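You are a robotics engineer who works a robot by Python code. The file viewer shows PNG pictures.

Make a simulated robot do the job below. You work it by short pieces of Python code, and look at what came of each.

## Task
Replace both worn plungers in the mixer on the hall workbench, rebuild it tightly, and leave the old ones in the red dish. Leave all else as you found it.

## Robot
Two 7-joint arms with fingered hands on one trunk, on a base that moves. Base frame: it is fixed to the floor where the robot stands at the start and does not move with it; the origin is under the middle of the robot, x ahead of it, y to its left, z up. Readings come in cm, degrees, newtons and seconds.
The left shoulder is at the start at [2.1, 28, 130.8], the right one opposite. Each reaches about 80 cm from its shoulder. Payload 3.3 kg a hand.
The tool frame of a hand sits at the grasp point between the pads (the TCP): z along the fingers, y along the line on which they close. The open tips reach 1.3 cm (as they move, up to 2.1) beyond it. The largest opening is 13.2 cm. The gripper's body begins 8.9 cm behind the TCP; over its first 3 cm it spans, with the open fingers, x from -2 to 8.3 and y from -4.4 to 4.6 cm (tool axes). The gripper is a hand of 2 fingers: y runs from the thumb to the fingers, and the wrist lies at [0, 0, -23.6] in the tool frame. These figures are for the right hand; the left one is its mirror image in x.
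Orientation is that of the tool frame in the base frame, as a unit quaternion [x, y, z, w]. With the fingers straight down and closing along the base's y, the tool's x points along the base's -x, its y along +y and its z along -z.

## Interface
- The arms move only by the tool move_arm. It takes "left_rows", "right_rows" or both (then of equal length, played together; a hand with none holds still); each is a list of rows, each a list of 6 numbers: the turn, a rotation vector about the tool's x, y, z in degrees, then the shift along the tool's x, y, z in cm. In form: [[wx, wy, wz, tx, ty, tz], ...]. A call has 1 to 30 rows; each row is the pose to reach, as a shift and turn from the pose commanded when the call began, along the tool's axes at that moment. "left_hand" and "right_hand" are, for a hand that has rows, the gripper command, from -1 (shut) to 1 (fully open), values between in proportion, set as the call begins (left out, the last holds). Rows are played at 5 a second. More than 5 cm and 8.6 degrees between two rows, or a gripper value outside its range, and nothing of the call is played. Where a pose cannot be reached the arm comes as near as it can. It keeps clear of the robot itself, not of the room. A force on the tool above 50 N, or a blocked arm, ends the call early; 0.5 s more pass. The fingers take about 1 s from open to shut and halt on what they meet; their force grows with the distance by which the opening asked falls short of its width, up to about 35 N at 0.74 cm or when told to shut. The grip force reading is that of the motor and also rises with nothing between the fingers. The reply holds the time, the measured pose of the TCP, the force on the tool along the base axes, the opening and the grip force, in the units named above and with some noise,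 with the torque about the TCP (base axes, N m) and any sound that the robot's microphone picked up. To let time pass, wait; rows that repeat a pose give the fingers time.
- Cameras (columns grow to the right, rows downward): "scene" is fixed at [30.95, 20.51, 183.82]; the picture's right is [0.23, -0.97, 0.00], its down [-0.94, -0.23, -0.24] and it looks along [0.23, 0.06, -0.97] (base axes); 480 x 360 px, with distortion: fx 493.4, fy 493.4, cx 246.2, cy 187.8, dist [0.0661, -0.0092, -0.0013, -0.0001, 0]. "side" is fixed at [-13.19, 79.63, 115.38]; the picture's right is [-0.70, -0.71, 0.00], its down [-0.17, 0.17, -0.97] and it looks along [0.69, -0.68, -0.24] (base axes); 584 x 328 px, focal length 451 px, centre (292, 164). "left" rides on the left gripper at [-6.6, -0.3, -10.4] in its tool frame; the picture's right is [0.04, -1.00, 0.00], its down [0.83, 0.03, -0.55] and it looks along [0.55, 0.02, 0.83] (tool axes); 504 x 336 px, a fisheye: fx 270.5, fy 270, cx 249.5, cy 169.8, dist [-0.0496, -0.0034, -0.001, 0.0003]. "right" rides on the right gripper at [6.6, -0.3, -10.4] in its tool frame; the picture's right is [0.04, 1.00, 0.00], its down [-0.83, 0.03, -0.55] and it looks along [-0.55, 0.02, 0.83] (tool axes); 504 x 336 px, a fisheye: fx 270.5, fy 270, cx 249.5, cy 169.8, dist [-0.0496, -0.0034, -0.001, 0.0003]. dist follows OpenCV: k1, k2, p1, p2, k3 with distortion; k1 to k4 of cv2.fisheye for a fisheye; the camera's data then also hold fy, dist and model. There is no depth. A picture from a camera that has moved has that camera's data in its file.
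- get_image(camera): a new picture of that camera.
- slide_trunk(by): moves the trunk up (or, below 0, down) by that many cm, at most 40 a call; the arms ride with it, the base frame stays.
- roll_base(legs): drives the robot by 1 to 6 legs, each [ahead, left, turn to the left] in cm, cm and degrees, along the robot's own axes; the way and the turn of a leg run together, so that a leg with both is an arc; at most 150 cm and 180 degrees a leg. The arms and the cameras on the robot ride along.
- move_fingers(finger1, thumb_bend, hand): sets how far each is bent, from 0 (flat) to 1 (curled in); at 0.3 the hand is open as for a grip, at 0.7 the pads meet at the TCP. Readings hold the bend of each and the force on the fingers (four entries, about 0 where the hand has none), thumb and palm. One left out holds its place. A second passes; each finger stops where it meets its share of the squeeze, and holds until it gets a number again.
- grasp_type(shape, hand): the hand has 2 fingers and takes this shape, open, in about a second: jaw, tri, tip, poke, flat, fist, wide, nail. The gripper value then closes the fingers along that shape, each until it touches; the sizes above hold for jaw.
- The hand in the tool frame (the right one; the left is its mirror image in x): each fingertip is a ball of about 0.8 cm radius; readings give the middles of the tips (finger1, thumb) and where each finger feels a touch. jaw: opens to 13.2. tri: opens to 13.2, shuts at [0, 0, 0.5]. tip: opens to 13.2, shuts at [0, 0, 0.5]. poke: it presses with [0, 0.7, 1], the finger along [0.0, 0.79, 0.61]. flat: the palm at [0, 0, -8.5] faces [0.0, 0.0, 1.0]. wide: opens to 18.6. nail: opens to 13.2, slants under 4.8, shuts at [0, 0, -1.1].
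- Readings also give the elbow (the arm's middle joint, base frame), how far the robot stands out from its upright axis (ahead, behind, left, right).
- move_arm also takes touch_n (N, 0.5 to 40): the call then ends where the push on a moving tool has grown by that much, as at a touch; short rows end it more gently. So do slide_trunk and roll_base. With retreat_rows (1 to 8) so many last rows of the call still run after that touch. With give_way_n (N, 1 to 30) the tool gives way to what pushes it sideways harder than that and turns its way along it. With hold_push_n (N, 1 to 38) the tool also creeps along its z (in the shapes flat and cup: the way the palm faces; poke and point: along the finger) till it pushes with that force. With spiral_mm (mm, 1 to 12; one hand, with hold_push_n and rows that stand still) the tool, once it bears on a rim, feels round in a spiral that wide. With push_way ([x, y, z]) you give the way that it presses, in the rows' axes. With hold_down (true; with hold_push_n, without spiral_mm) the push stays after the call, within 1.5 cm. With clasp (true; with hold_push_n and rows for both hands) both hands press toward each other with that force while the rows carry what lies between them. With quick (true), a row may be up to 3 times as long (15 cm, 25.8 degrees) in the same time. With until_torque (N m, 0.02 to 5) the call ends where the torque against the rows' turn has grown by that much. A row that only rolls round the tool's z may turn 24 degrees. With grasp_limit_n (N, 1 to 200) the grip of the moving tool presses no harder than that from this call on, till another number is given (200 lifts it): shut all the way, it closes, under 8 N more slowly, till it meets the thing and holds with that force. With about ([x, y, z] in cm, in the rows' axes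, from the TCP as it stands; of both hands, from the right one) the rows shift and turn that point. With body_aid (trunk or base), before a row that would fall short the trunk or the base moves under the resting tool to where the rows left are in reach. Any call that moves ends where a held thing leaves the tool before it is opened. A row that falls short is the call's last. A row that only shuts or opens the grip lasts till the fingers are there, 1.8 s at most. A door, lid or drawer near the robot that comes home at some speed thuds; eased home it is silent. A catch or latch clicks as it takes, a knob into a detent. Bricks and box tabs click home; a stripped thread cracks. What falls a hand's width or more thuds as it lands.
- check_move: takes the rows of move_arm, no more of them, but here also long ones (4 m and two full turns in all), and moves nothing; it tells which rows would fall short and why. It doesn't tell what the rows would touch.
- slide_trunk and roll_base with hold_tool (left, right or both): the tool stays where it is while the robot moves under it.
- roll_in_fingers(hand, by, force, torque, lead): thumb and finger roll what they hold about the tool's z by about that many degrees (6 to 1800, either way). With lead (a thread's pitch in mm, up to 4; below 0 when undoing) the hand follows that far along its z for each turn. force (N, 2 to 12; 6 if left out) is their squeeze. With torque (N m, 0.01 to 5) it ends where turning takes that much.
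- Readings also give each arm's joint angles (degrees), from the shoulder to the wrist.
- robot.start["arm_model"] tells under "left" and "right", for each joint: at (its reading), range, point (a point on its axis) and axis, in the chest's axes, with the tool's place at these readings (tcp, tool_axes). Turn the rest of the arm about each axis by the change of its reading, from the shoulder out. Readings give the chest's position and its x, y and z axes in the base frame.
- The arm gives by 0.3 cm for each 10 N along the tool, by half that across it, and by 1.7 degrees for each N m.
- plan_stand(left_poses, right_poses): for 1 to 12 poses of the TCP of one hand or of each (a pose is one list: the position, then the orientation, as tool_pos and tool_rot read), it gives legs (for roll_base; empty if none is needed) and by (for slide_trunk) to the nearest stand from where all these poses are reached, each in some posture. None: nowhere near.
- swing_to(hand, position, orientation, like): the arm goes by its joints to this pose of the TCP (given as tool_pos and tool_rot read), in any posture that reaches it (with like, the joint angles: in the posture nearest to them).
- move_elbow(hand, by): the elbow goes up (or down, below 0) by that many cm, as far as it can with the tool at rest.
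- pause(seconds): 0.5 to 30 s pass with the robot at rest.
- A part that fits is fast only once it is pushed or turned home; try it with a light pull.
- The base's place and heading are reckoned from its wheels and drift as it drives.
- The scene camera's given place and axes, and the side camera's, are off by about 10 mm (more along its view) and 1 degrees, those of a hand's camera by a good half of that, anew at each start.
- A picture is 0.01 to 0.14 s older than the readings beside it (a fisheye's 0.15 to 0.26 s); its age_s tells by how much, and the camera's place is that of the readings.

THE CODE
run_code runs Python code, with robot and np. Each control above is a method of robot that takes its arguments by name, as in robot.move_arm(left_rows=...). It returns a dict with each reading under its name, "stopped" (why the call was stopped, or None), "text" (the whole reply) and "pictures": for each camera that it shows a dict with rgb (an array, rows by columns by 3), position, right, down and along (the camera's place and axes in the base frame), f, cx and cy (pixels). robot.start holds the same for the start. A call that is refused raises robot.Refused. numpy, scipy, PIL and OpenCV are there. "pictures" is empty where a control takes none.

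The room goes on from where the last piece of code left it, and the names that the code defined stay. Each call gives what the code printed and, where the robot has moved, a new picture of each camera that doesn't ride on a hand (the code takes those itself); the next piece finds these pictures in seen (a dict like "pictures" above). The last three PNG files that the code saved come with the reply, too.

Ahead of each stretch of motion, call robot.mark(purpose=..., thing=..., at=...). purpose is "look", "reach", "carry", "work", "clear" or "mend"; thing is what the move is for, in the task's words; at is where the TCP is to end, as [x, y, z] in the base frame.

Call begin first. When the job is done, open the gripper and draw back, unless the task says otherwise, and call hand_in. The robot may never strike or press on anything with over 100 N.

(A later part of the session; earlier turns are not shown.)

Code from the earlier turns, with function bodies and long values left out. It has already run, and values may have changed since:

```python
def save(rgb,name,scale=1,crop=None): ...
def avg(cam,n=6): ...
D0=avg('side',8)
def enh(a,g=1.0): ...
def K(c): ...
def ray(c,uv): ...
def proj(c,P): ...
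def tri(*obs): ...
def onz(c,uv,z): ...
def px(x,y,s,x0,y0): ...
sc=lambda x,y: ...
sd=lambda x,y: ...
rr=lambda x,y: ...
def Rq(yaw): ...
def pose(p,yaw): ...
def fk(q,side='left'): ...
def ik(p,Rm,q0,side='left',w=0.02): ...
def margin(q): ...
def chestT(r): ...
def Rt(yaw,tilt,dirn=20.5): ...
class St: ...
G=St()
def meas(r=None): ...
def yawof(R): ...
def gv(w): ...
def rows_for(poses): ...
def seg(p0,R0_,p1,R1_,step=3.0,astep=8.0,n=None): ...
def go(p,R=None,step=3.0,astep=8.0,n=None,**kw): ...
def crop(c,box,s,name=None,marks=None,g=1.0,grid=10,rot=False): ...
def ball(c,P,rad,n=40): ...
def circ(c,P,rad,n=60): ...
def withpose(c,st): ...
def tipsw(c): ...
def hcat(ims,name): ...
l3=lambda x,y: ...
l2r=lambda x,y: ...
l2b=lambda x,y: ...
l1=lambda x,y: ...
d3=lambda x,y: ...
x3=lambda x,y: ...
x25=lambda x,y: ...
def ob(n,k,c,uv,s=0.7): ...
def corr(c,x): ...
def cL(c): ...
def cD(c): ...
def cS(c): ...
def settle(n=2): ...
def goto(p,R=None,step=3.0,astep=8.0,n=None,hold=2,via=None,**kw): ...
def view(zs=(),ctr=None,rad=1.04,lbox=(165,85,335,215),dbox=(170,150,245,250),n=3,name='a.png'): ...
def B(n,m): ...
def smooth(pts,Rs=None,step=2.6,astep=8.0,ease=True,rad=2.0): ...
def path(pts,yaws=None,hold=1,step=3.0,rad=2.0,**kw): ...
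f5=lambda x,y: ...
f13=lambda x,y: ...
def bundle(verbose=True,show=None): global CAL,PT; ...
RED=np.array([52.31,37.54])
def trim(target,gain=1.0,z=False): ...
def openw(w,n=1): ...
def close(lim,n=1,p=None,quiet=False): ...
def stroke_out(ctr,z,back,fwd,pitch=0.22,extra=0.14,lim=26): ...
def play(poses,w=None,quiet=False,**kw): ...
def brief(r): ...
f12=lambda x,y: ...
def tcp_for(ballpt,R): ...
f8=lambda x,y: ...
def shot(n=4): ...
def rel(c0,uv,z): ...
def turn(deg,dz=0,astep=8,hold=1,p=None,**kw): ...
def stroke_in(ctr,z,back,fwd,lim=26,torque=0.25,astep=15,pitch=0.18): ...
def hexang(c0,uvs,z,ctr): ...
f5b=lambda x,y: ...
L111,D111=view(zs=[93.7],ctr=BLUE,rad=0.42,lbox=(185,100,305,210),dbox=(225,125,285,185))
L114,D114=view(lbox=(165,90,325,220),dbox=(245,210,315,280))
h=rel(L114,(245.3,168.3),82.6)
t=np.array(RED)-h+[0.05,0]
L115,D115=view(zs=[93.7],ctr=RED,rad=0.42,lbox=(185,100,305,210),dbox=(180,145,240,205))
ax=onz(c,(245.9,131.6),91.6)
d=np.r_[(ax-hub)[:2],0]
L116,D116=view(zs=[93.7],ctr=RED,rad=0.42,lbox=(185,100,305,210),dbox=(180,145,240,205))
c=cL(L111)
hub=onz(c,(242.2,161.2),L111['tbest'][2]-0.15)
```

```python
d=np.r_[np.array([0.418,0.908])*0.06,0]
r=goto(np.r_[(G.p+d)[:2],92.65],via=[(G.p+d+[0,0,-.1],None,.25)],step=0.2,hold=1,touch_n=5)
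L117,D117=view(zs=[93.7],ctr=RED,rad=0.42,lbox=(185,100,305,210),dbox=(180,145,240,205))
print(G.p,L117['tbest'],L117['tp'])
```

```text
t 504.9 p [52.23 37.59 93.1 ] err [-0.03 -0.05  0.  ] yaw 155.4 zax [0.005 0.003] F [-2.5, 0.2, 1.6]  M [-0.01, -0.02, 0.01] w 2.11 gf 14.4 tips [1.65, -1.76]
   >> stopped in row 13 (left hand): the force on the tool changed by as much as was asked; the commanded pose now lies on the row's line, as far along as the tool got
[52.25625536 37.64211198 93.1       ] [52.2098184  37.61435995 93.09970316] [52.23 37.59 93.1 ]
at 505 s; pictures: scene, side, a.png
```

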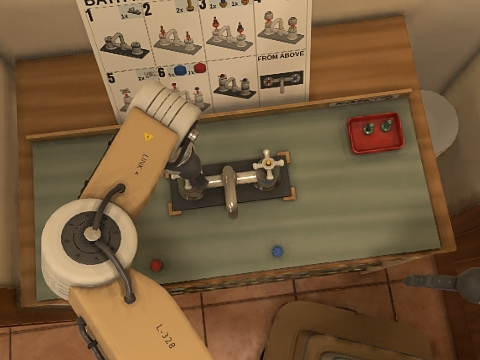

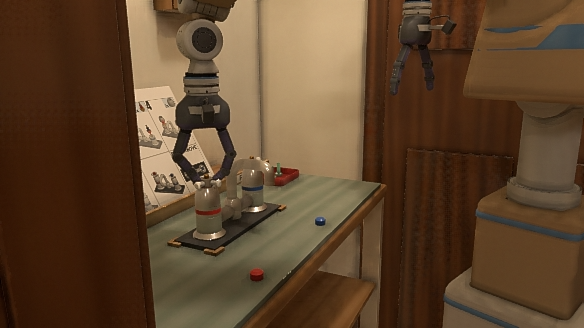

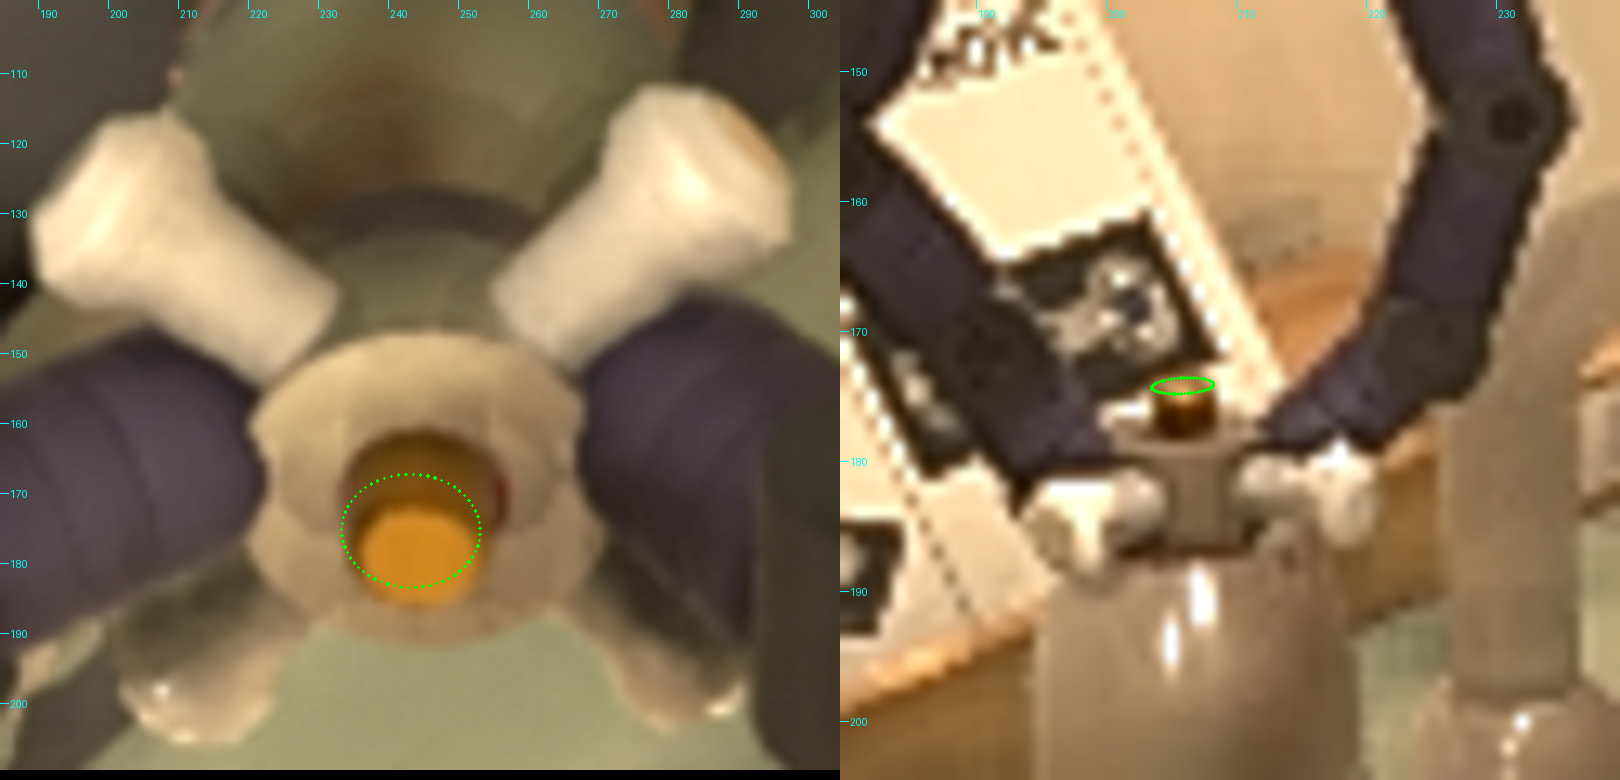

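```python
robot.mark(purpose="clear",thing="handle of the red tap",at=[*RED,97])
openw(3.7,n=3)
r=goto([*G.p[:2],95.7],step=1.4,hold=0)
robot.mark(purpose="reach",thing="red cap",at=[34.8,40.7,82.7])
r=path([[*G.p[:2],98],[41,39.5,96.5],[34.85,40.7,91],[34.85,40.7,86.2]],None,hold=3,step=2.8,rad=2.5)
L118,D118=view(lbox=(175,80,315,200),dbox=(180,140,300,290))
print(G.p,L118['tbest'],L118['tp'])
hcat([crop(cD(D0),(185,140,275,200),10,None,[],g=1.4),crop(cD(D118),(185,140,275,200),10,None,[],g=1.4)],'b.png')
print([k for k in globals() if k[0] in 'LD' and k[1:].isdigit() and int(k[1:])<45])
```

```text
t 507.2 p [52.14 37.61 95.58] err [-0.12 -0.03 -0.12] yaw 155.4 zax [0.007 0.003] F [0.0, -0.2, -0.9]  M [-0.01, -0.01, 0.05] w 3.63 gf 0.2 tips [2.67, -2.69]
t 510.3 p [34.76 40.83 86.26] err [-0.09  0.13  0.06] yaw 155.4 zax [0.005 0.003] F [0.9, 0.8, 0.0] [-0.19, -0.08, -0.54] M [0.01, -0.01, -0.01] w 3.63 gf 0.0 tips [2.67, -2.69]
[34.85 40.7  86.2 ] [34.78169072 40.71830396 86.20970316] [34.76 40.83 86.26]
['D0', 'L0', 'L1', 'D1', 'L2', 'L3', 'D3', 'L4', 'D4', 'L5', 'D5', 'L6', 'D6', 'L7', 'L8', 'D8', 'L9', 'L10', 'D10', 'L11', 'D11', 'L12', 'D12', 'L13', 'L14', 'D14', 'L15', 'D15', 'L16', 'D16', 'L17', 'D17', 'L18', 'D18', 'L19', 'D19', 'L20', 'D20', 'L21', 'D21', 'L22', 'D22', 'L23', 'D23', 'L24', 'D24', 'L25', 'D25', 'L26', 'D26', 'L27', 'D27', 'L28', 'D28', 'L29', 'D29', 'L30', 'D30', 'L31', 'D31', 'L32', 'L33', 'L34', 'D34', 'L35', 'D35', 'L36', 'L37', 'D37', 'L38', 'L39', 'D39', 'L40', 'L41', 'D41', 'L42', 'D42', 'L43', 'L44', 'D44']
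at 510 s; pictures: scene, side, a.png, b.png
```

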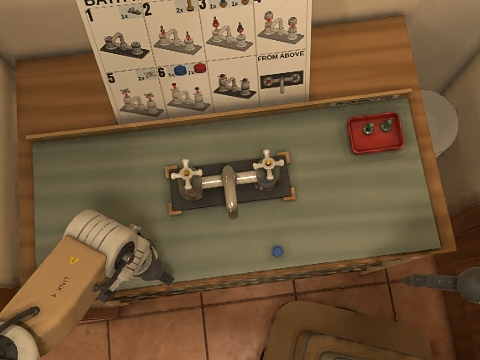

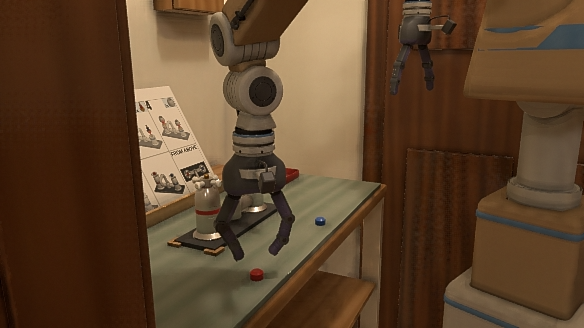

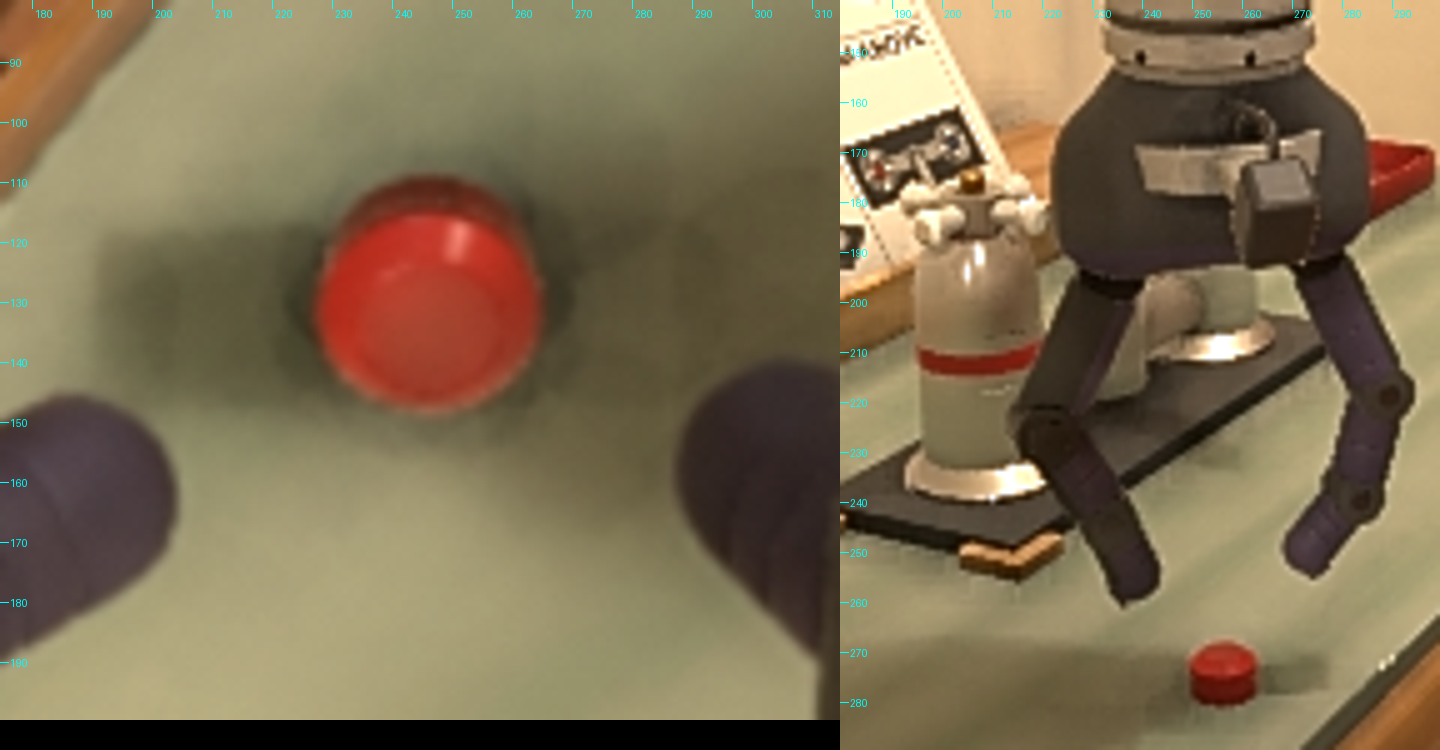

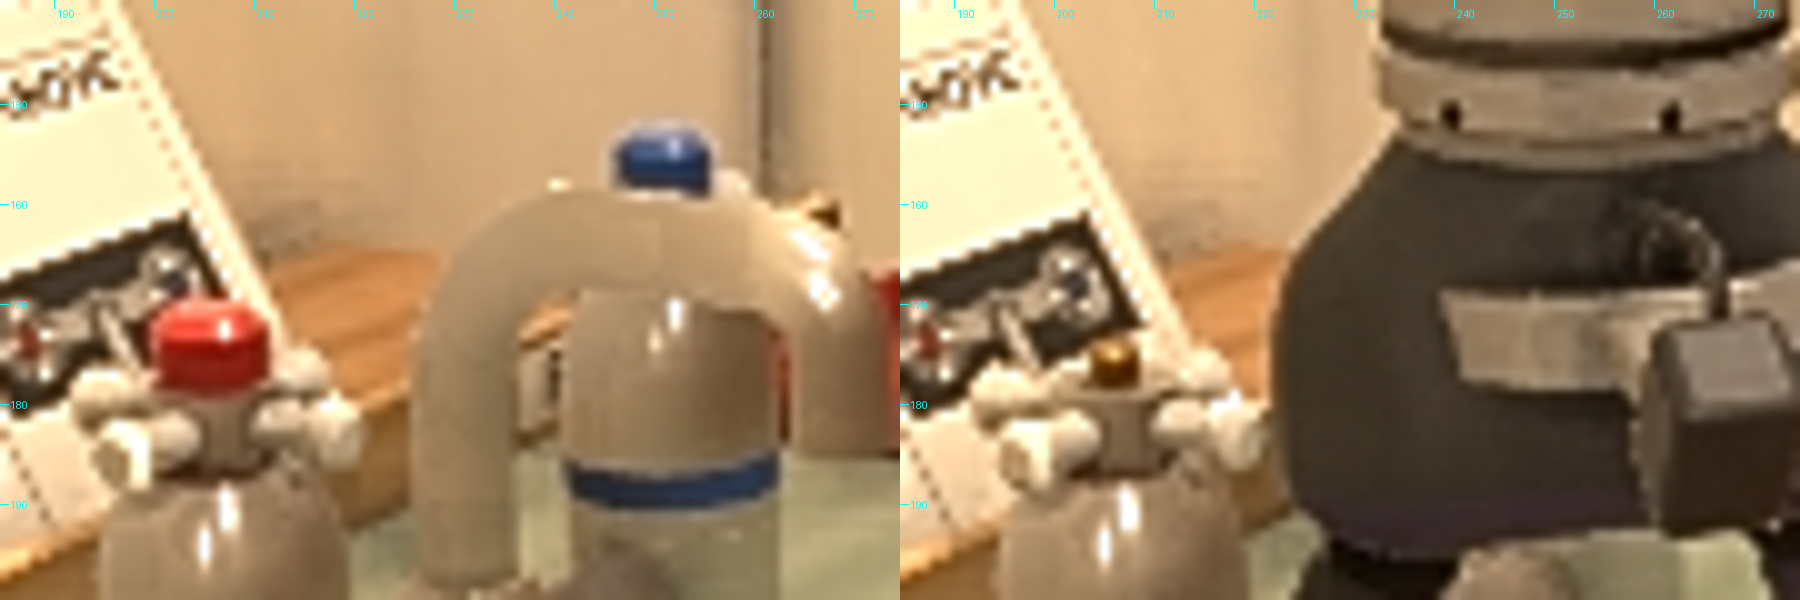

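```python
ims=[]
for k in ['L3','L4','L5','L6']:
    p=globals()[k];print(k,p.get('tp'),p.get('tips'))
    ims.append(crop(cL(p),(195,115,295,205),4,None,[],g=1.2))
hcat(ims,'a.png')
ims=[]
for k in ['D3','D4','D5']:
    p=globals()[k]
    ims.append(crop(cD(p),(180,140,235,200),10,None,[],g=1.4))
hcat(ims,'b.png')
ims=[]
for k in ['L33','L34','L35','L36']:
    p=globals()[k];print(k,p.get('tp'),p.get('tips'))
    ims.append(crop(cL(p),(195,115,295,205),4,None,[],g=1.2))
hcat(ims,'c.png')
print(rel(L118,(245.9,134.3),82.68),rel(L118,(245.9,131.3),82.35))
```

```text
L3 [ 52.25  36.57 101.48] [[0.01, 3.09, 0.52], [0.06, -3.03, 0.44]]
L4 [52.36 37.5  94.25] [[0.01, 3.09, 0.52], [0.06, -3.03, 0.44]]
L5 [52.42 37.45 95.54] [[0.01, 1.64, 0.47], [-0.01, -1.51, 0.4]]
L6 [34.71 40.73 82.63] [[0.02, 1.52, 0.5], [-0.01, -1.51, 0.4]]
L33 [70.91  3.88 84.79] [[-0.05, 2.51, 0.53], [0.04, -2.6, 0.53]]
L34 [57.7  22.92 96.31] [[-0.01, 2.91, 0.4], [0.01, -2.91, 0.55]]
L35 [57.6  23.01 95.9 ] [[0.04, 1.55, 0.43], [0.03, -1.5, 0.36]]
L36 [43.16 17.49 82.66] [[0.01, 2.84, 0.49], [-0.05, -2.73, 0.53]]
[ 0.18830928 -0.03830396] [ 0.16830928 -0.02830396]
at 510 s; pictures: a.png, b.png, c.png
```

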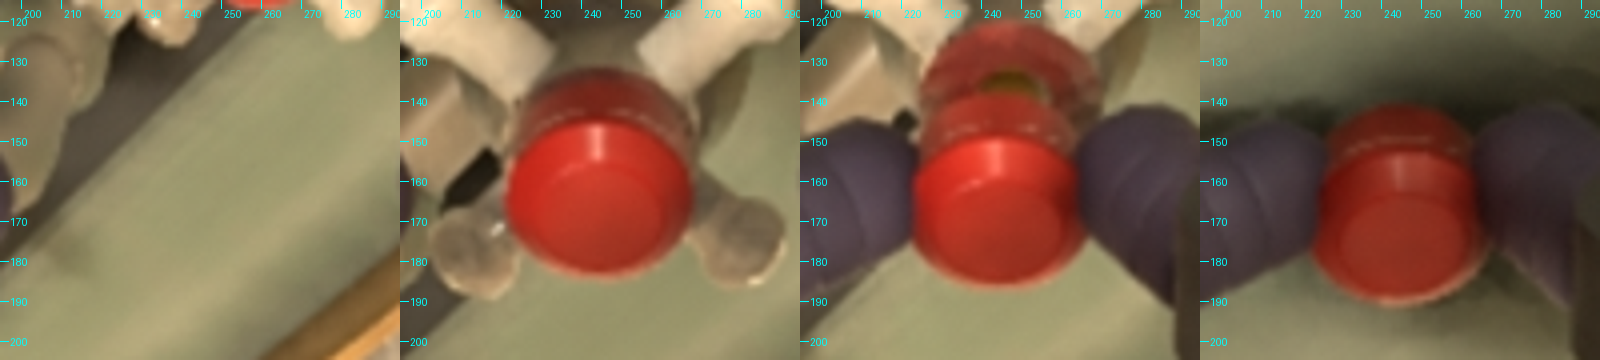

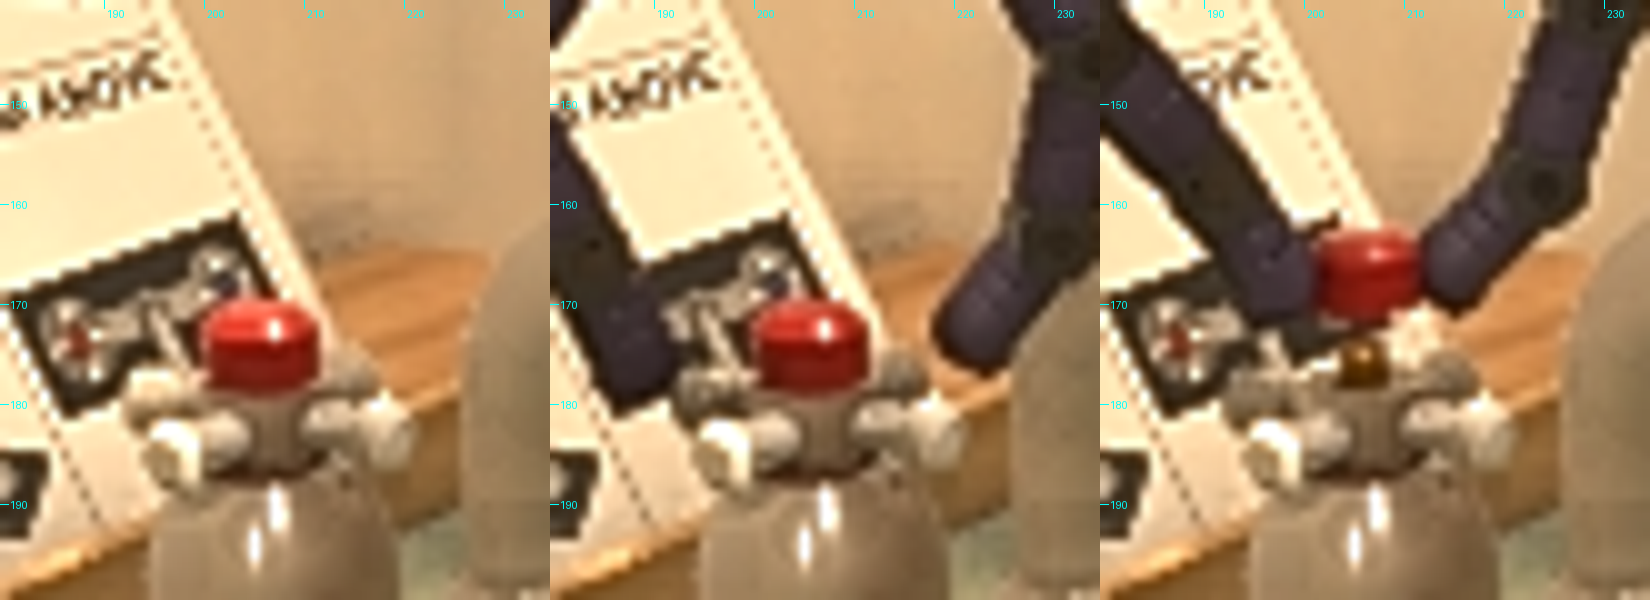

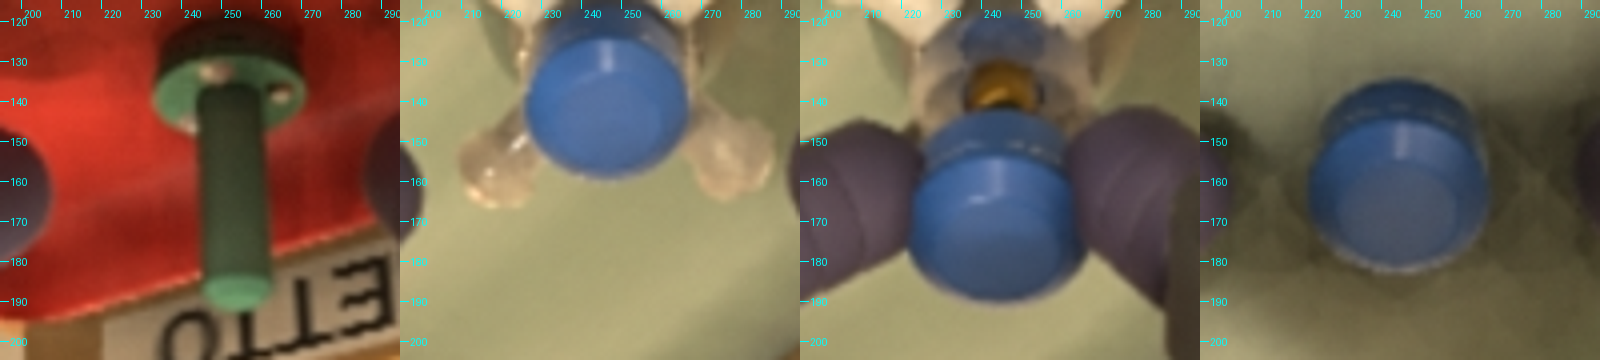

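```python
d=np.array([0.13,-0.12])
tp=np.r_[G.p[:2]+d,82.75]
r=goto(tp,via=[([*tp[:2],83.6],None,1.0)],step=0.4,hold=2)
L119,D119=view(lbox=(185,110,305,210),dbox=(230,240,285,295))
print(G.p,L119['tbest'])
```

```text
t 512.0 p [34.83 40.59 82.56] err [-0.15  0.01 -0.19] yaw 155.4 zax [0.007 0.003] F [0.2, -0.1, 0.4] [0.58, -0.39, 0.83] M [-0.06, -0.03, 0.0] w 3.63 gf 0.1 tips [2.67, -2.69]
[34.98 40.58 82.75] [34.89180506 40.59718235 82.68293222]
at 512 s; pictures: scene, side, a.png
```

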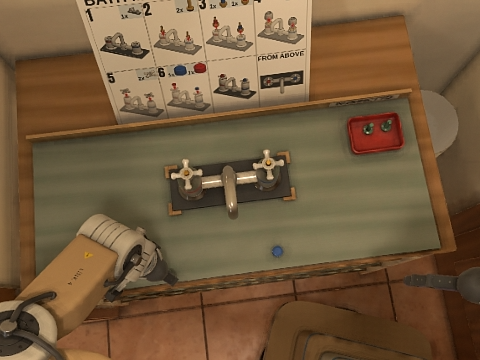

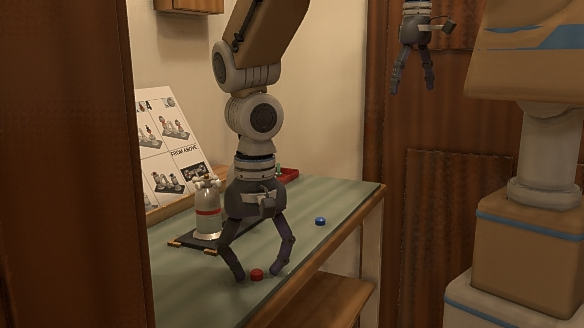

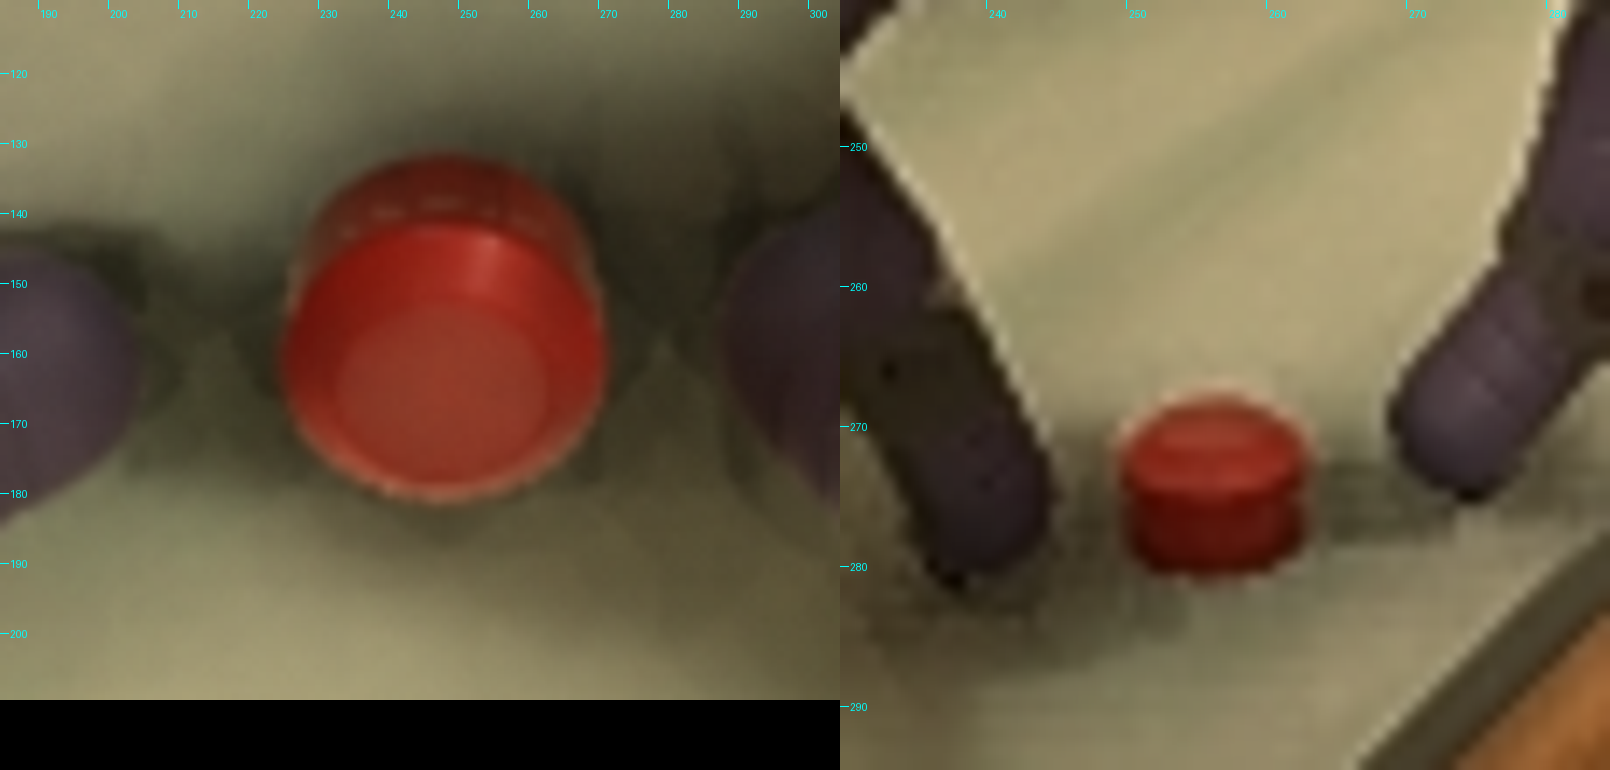

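```python
r=close(12,n=5,p=G.p+[0.035,0.075,0.05])
L120,D120=view(lbox=(185,110,305,210),dbox=(230,240,285,295))
print(G.p,L120['tbest'])
```

```text
t 513.6 p [34.92 40.71 82.63] err [-0.09  0.05 -0.17] yaw 155.4 zax [0.005 0.003] F [-0.3, -0.6, -0.3] [0.25, 0.27, 0.66] M [0.03, -0.01, 0.01] w 1.65 gf 11.5 tips [1.73, -1.41]
[35.015 40.655 82.8  ] [34.93919072 40.64830396 82.73220316]
at 514 s; pictures: scene, side, a.png
```

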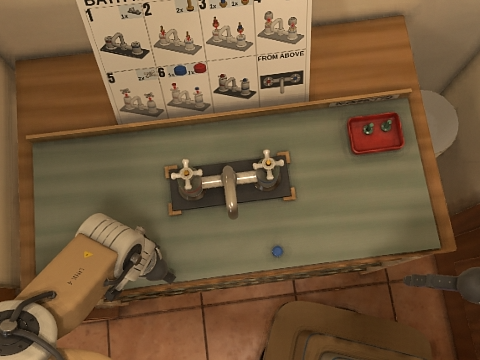

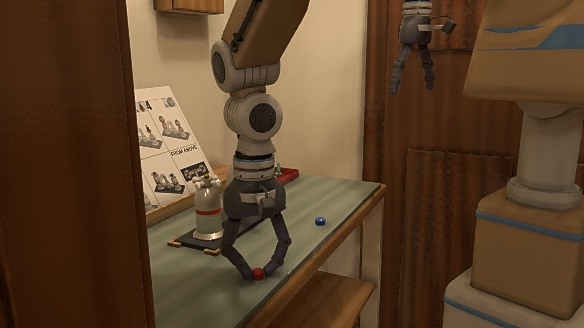

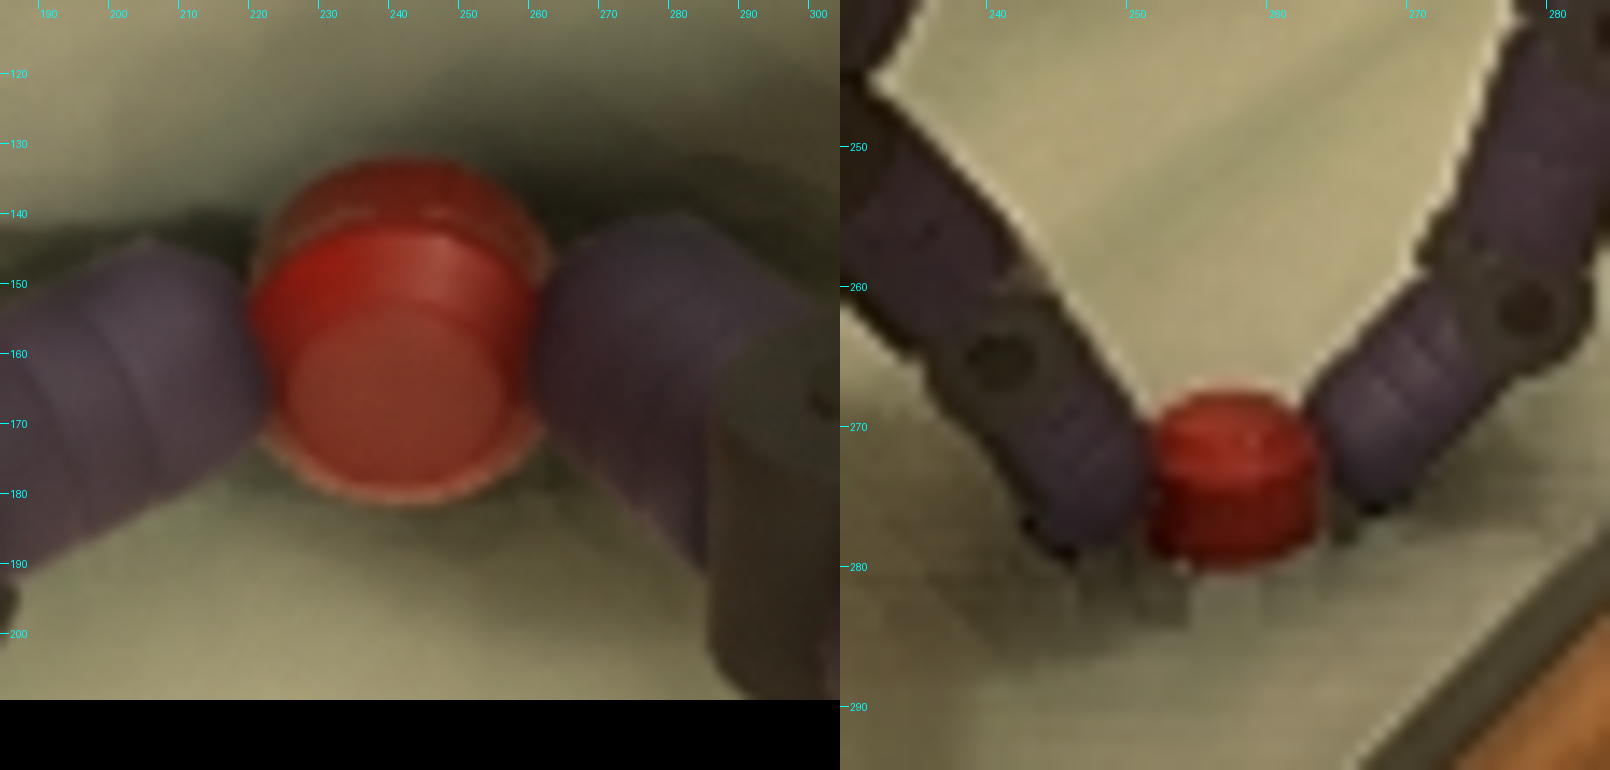

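```python
h=rel(L120,(241.0,166.0),82.7);print(h)
robot.mark(purpose="carry",thing="red cap",at=[*RED,94.4])
t=np.array(RED)-h+[0.12,0]
r=path([[*G.p[:2],87],[39.5,40,97],[*t,98.7],[*t,96.0]],None,hold=3,step=2.6,rad=2.5)
L121,D121=view(zs=[93.7],ctr=RED,rad=0.42,lbox=(195,100,295,200),dbox=(180,145,240,205))
print(G.p,L121['tbest'],L121['tp'])
```

```text
[-0.03919072 -0.14830396]
t 517.1 p [52.4  37.76 95.9 ] err [-0.07  0.07 -0.1 ] yaw 155.4 zax [0.005 0.003] F [0.4, -1.2, 0.2] [-0.03, 0.1, -0.39] M [0.01, 0.01, -0.04] w 1.65 gf 11.6 tips [1.73, -1.41]
[52.46919072 37.68830396 96.        ] [52.41128609 37.70245594 95.90470316] [52.4  37.76 95.9 ]
at 517 s; pictures: scene, side, a.png
```

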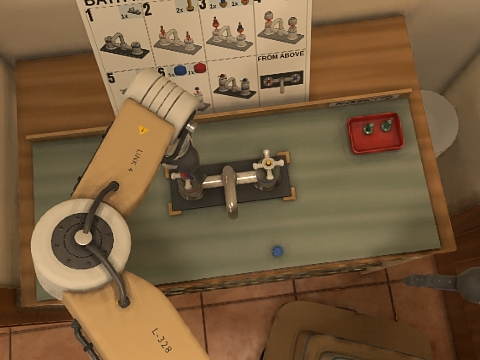

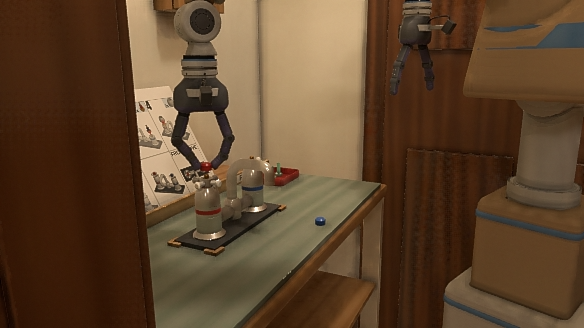

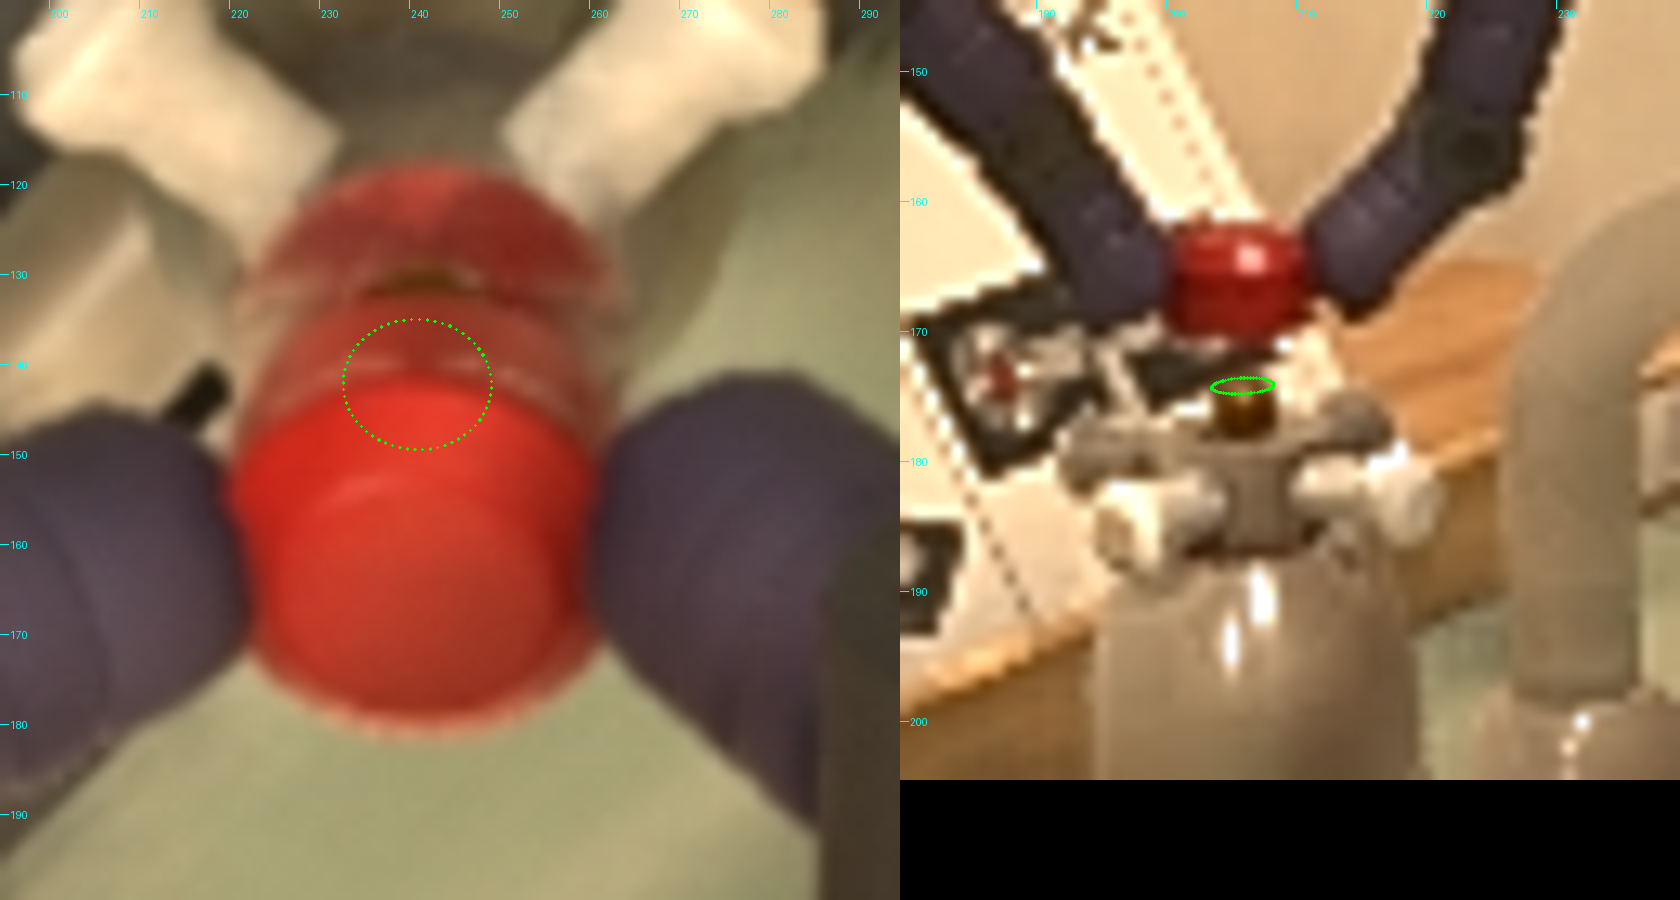

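```python
c=cL(L121);zt=L121['tbest'][2]-0.03
cap=onz(c,(241.0,166.0),zt);print(cap)
hcat([crop(c,(205,105,280,190),13,None,[circ(c,[*cap[:2],92.93],1.2),circ(c,[*cap[:2],92.93],0.42),circ(c,[*cap[:2],zt-1.43],1.03),circ(c,[*cap[:2],zt-0.43],1.03),circ(c,[*cap[:2],zt],0.68)],g=1.3)],'a.png')
c=cL(L119);zt=82.68
cap=onz(c,(247.6,165.3),zt);print(cap)
hcat([crop(c,(210,115,285,190),13,None,[circ(c,[*cap[:2],zt-1.43],1.03),circ(c,[*cap[:2],zt-0.43],1.03),circ(c,[*cap[:2],zt],0.68)],g=1.6)],'b.png')
```

```text
[52.36 37.57 95.87]
[34.94 40.75 82.68]
at 517 s; pictures: a.png, b.png
```

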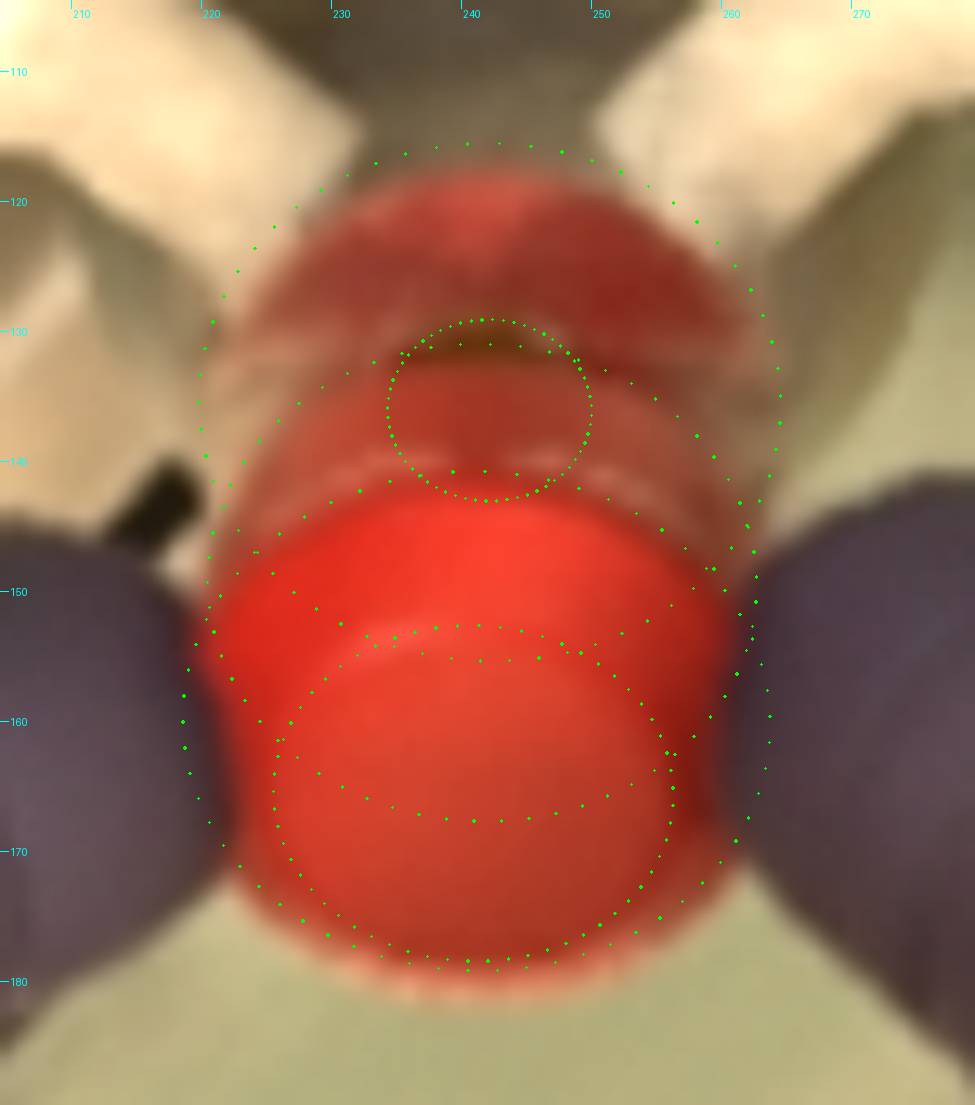

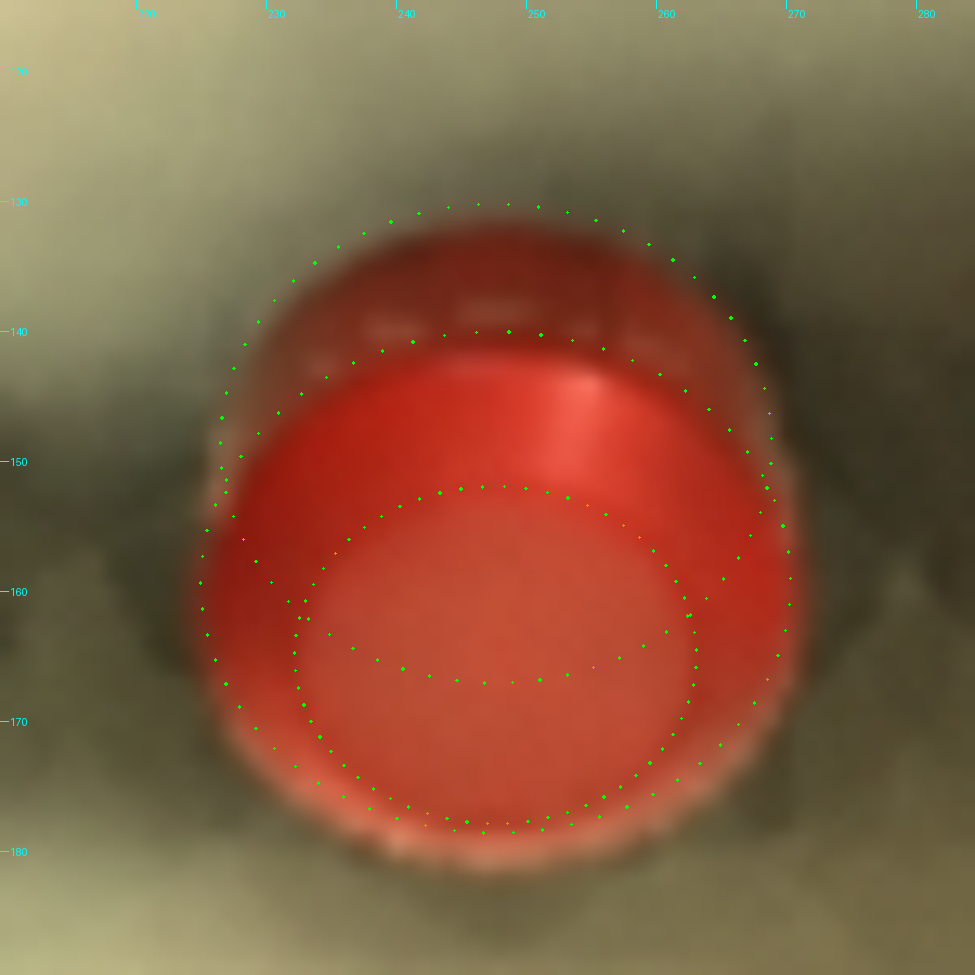

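```python
d=np.array([-0.04,-0.02,0])
r=goto(np.r_[(G.p+d)[:2],94.2],via=[(G.p+d+[0,0,-.5],None,.25)],step=0.15,hold=1,touch_n=5)
print([l for l in r['text'].split('\n') if 'sound' in l or 'heard' in l or 'click' in l])
L122,D122=view(zs=[94.4],ctr=RED,rad=0.68,lbox=(195,100,295,200),dbox=(180,145,240,205))
print(G.p,L122['tbest'],L122['tp'])
```

```text
t 520.2 p [52.34 37.54 94.46] err [-0.09 -0.13  0.  ] yaw 155.4 zax [0.005 0.003] F [-0.5, 0.0, 2.5]  M [-0.01, 0.02, 0.0] w 1.73 gf 11.8 tips [1.64, -1.49]
   >> stopped in row 13 (left hand): the force on the tool changed by as much as was asked; the commanded pose now lies on the row's line, as far along as the tool got
[]
[52.42919072 37.66830396 94.46      ] [52.34628609 37.61245594 94.45720316] [52.34 37.54 94.46]
at 520 s; pictures: scene, side, a.png
```

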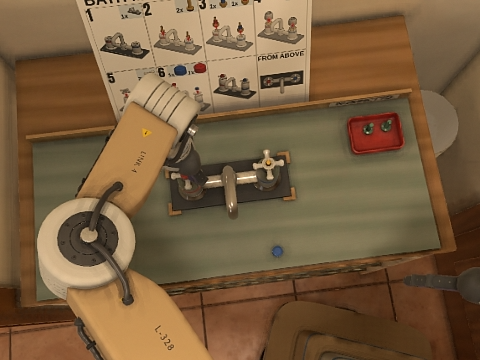

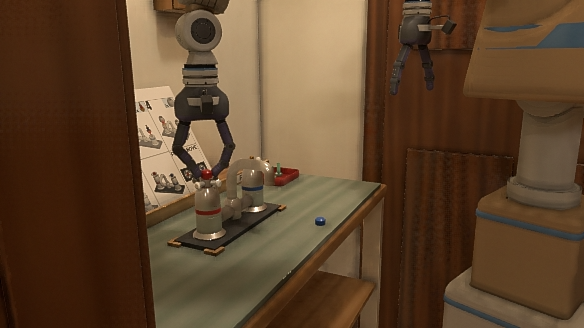

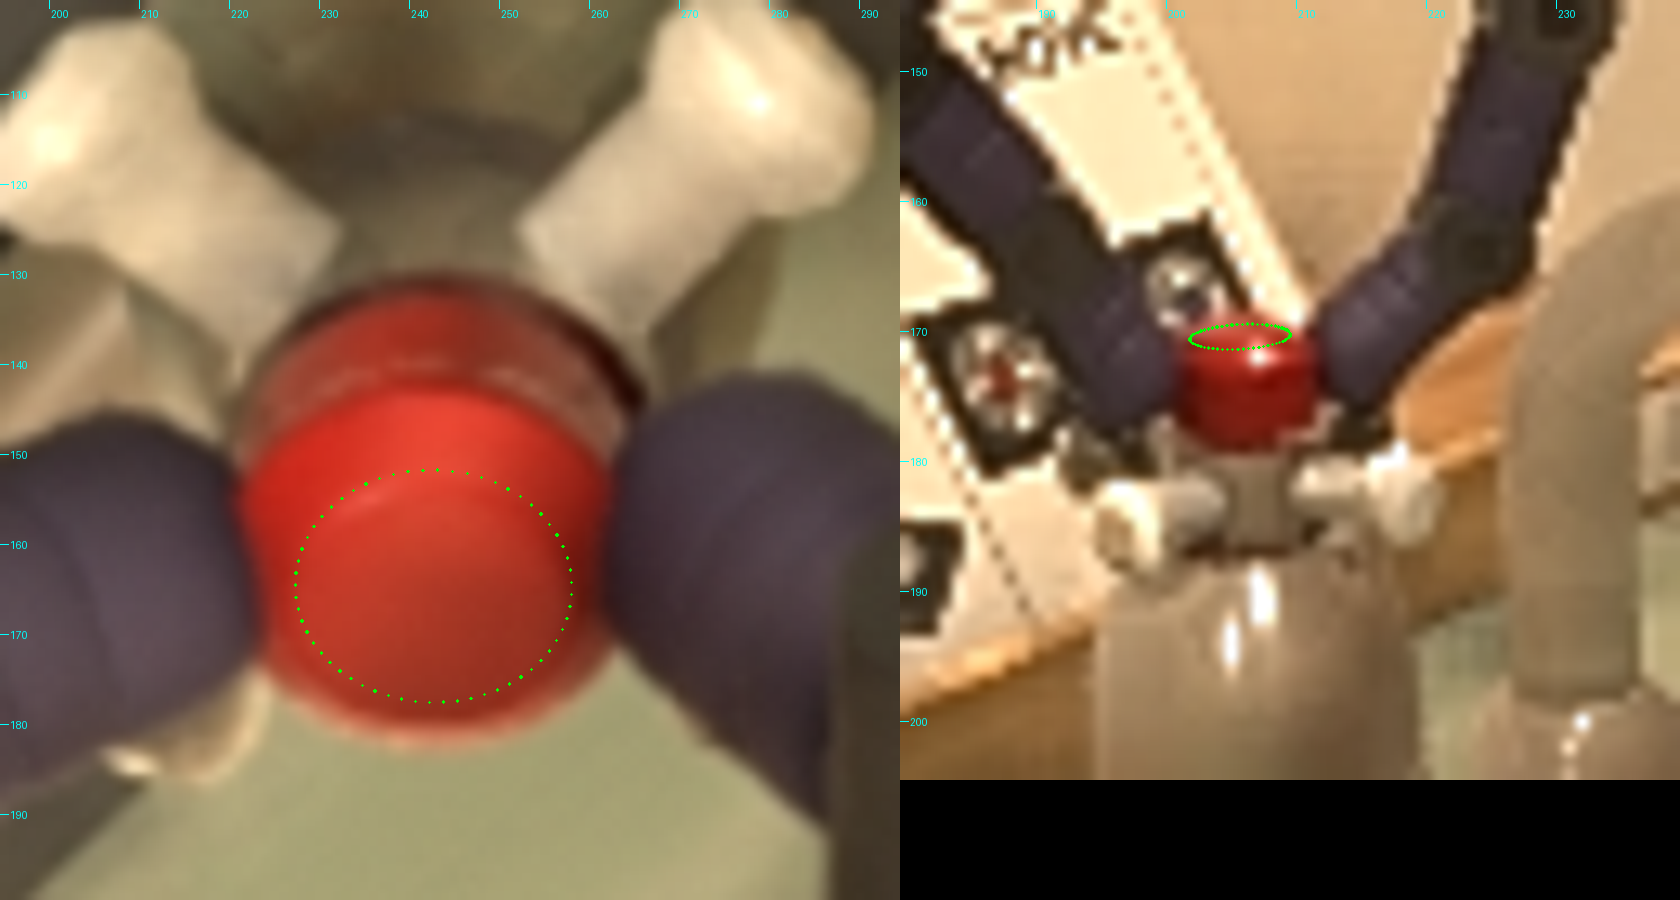

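```python
print(r['text'][:1500])
robot.mark(purpose="work",thing="red cap",at=[*RED,94.2])
z0=G.p[2]
r=goto(G.p+[0,0,-0.75],step=0.12,hold=2,touch_n=15)
print([k for k in r if 'sound' in k]);print(r['text'][-500:])
L123,D123=view(zs=[94.4],ctr=RED,rad=0.68,lbox=(195,100,295,200),dbox=(180,145,240,205))
print(G.p,L123['tbest'],L123['tp'])
```

```text
t: 520.2
left_tool_pos: [52.34, 37.54, 94.46]
left_tool_rot: [0.977, -0.213, 0.002, -0.002]
left_contact_force: [-0.5, 0.0, 2.5]
left_moment: [-0.01, 0.02, 0.0]
left_gripper_width: 1.73
left_grip_force: 11.8
left_shape: jaw
left_bend: [0.65, 0.66]
left_finger forces: [12.7, 0.1, 0.1, 0.0, 12.7, 0.0]
left_fingertips: [[0.07, 1.64, 0.45], [0.04, -1.49, 0.41]]
left_touch: [[0.02, 1.13, 0.44], [-0.02, -0.91, 0.33]]
left_joint angles: [100.5, 55.9, -120.3, 73.8, -70.0, 11.1, -6.1]
left_elbow: [32.32, 37.97, 131.42]
right_tool_pos: [40.27, -9.5, 106.87]
right_tool_rot: [-0.001, 1.0, -0.001, -0.001]
right_contact_force: [0.3, -0.6, 0.4]
right_moment: [0.0, 0.01, -0.01]
right_gripper_width: 13.19
right_grip_force: 0.1
right_shape: jaw
right_bend: [0.3, 0.3]
right_finger forces: [0.0, 0.0, 0.0, 0.0, 0.0, 0.0]
right_fingertips: [[-0.02, 7.36, 0.45], [0.0, -7.42, 0.45]]
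right_joint angles: [109.6, -15.6, -90.7, 89.7, -84.1, 18.4, 106.1]
right_elbow: [40.04, -30.3, 138.57]
left joints allow a turn about the tool's z of: [170.0, -180.0]
trunk travel left (down, up): [-57.7, 18.4]
robot x, y, heading: [12.03, -12.4, 0.2]
stands out: [44.8, 29.0, 58.0, 34.1]
chest position: [12.65, -12.54, 129.52]
chest axes: [[0.9999, 0.0014, -0.0105], [-0.0014, 1.0, -0.0023], [0.0105, 0.0023, 0.9999]]
stopped in row 13 (left hand): the force on the tool changed by as much as was asked; the commanded pose now lies on the row's line, as far along as the tool got
t 522.2 p [52.34 37.56 94.26] err [-0.09 -0.11  0.55] yaw 155.4 zax [0.007 0.005] F [0.0, 0.9, 13.1] [-1.5, 1.74, 12.98] M [0.0, 0.0, -0.01] w 1.83 gf 11.7 tips [1.64, -1.49]
   >> heard: snap
[]
0.1, 0.1, 0.0]
right_fingertips: [[-0.02, 7.36, 0.45], [0.0, -7.42, 0.45]]
right_joint angles: [109.6, -15.7, -90.8, 89.3, -84.1, 18.5, 105.8]
right_elbow: [40.04, -30.14, 138.23]
left joints allow a turn about the tool's z of: [170.0, -180.0]
trunk travel left (down, up): [-57.7, 18.4]
robot x, y, heading: [12.03, -12.4, 0.2]
stands out: [44.7, 29.0, 57.9, 34.2]
chest position: [12.48, -12.7, 129.5]
chest axes: [[1.0, 0.0014, -0.0097], [-0.0014, 1.0, -0.0017], [0.0097, 0.0017, 1.0]]
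heard: snap
[52.42919072 37.66830396 93.71      ] [52.39252012 37.59395829 93.95708618] [52.34 37.56 94.26]
at 522 s; pictures: scene, side, a.png
```

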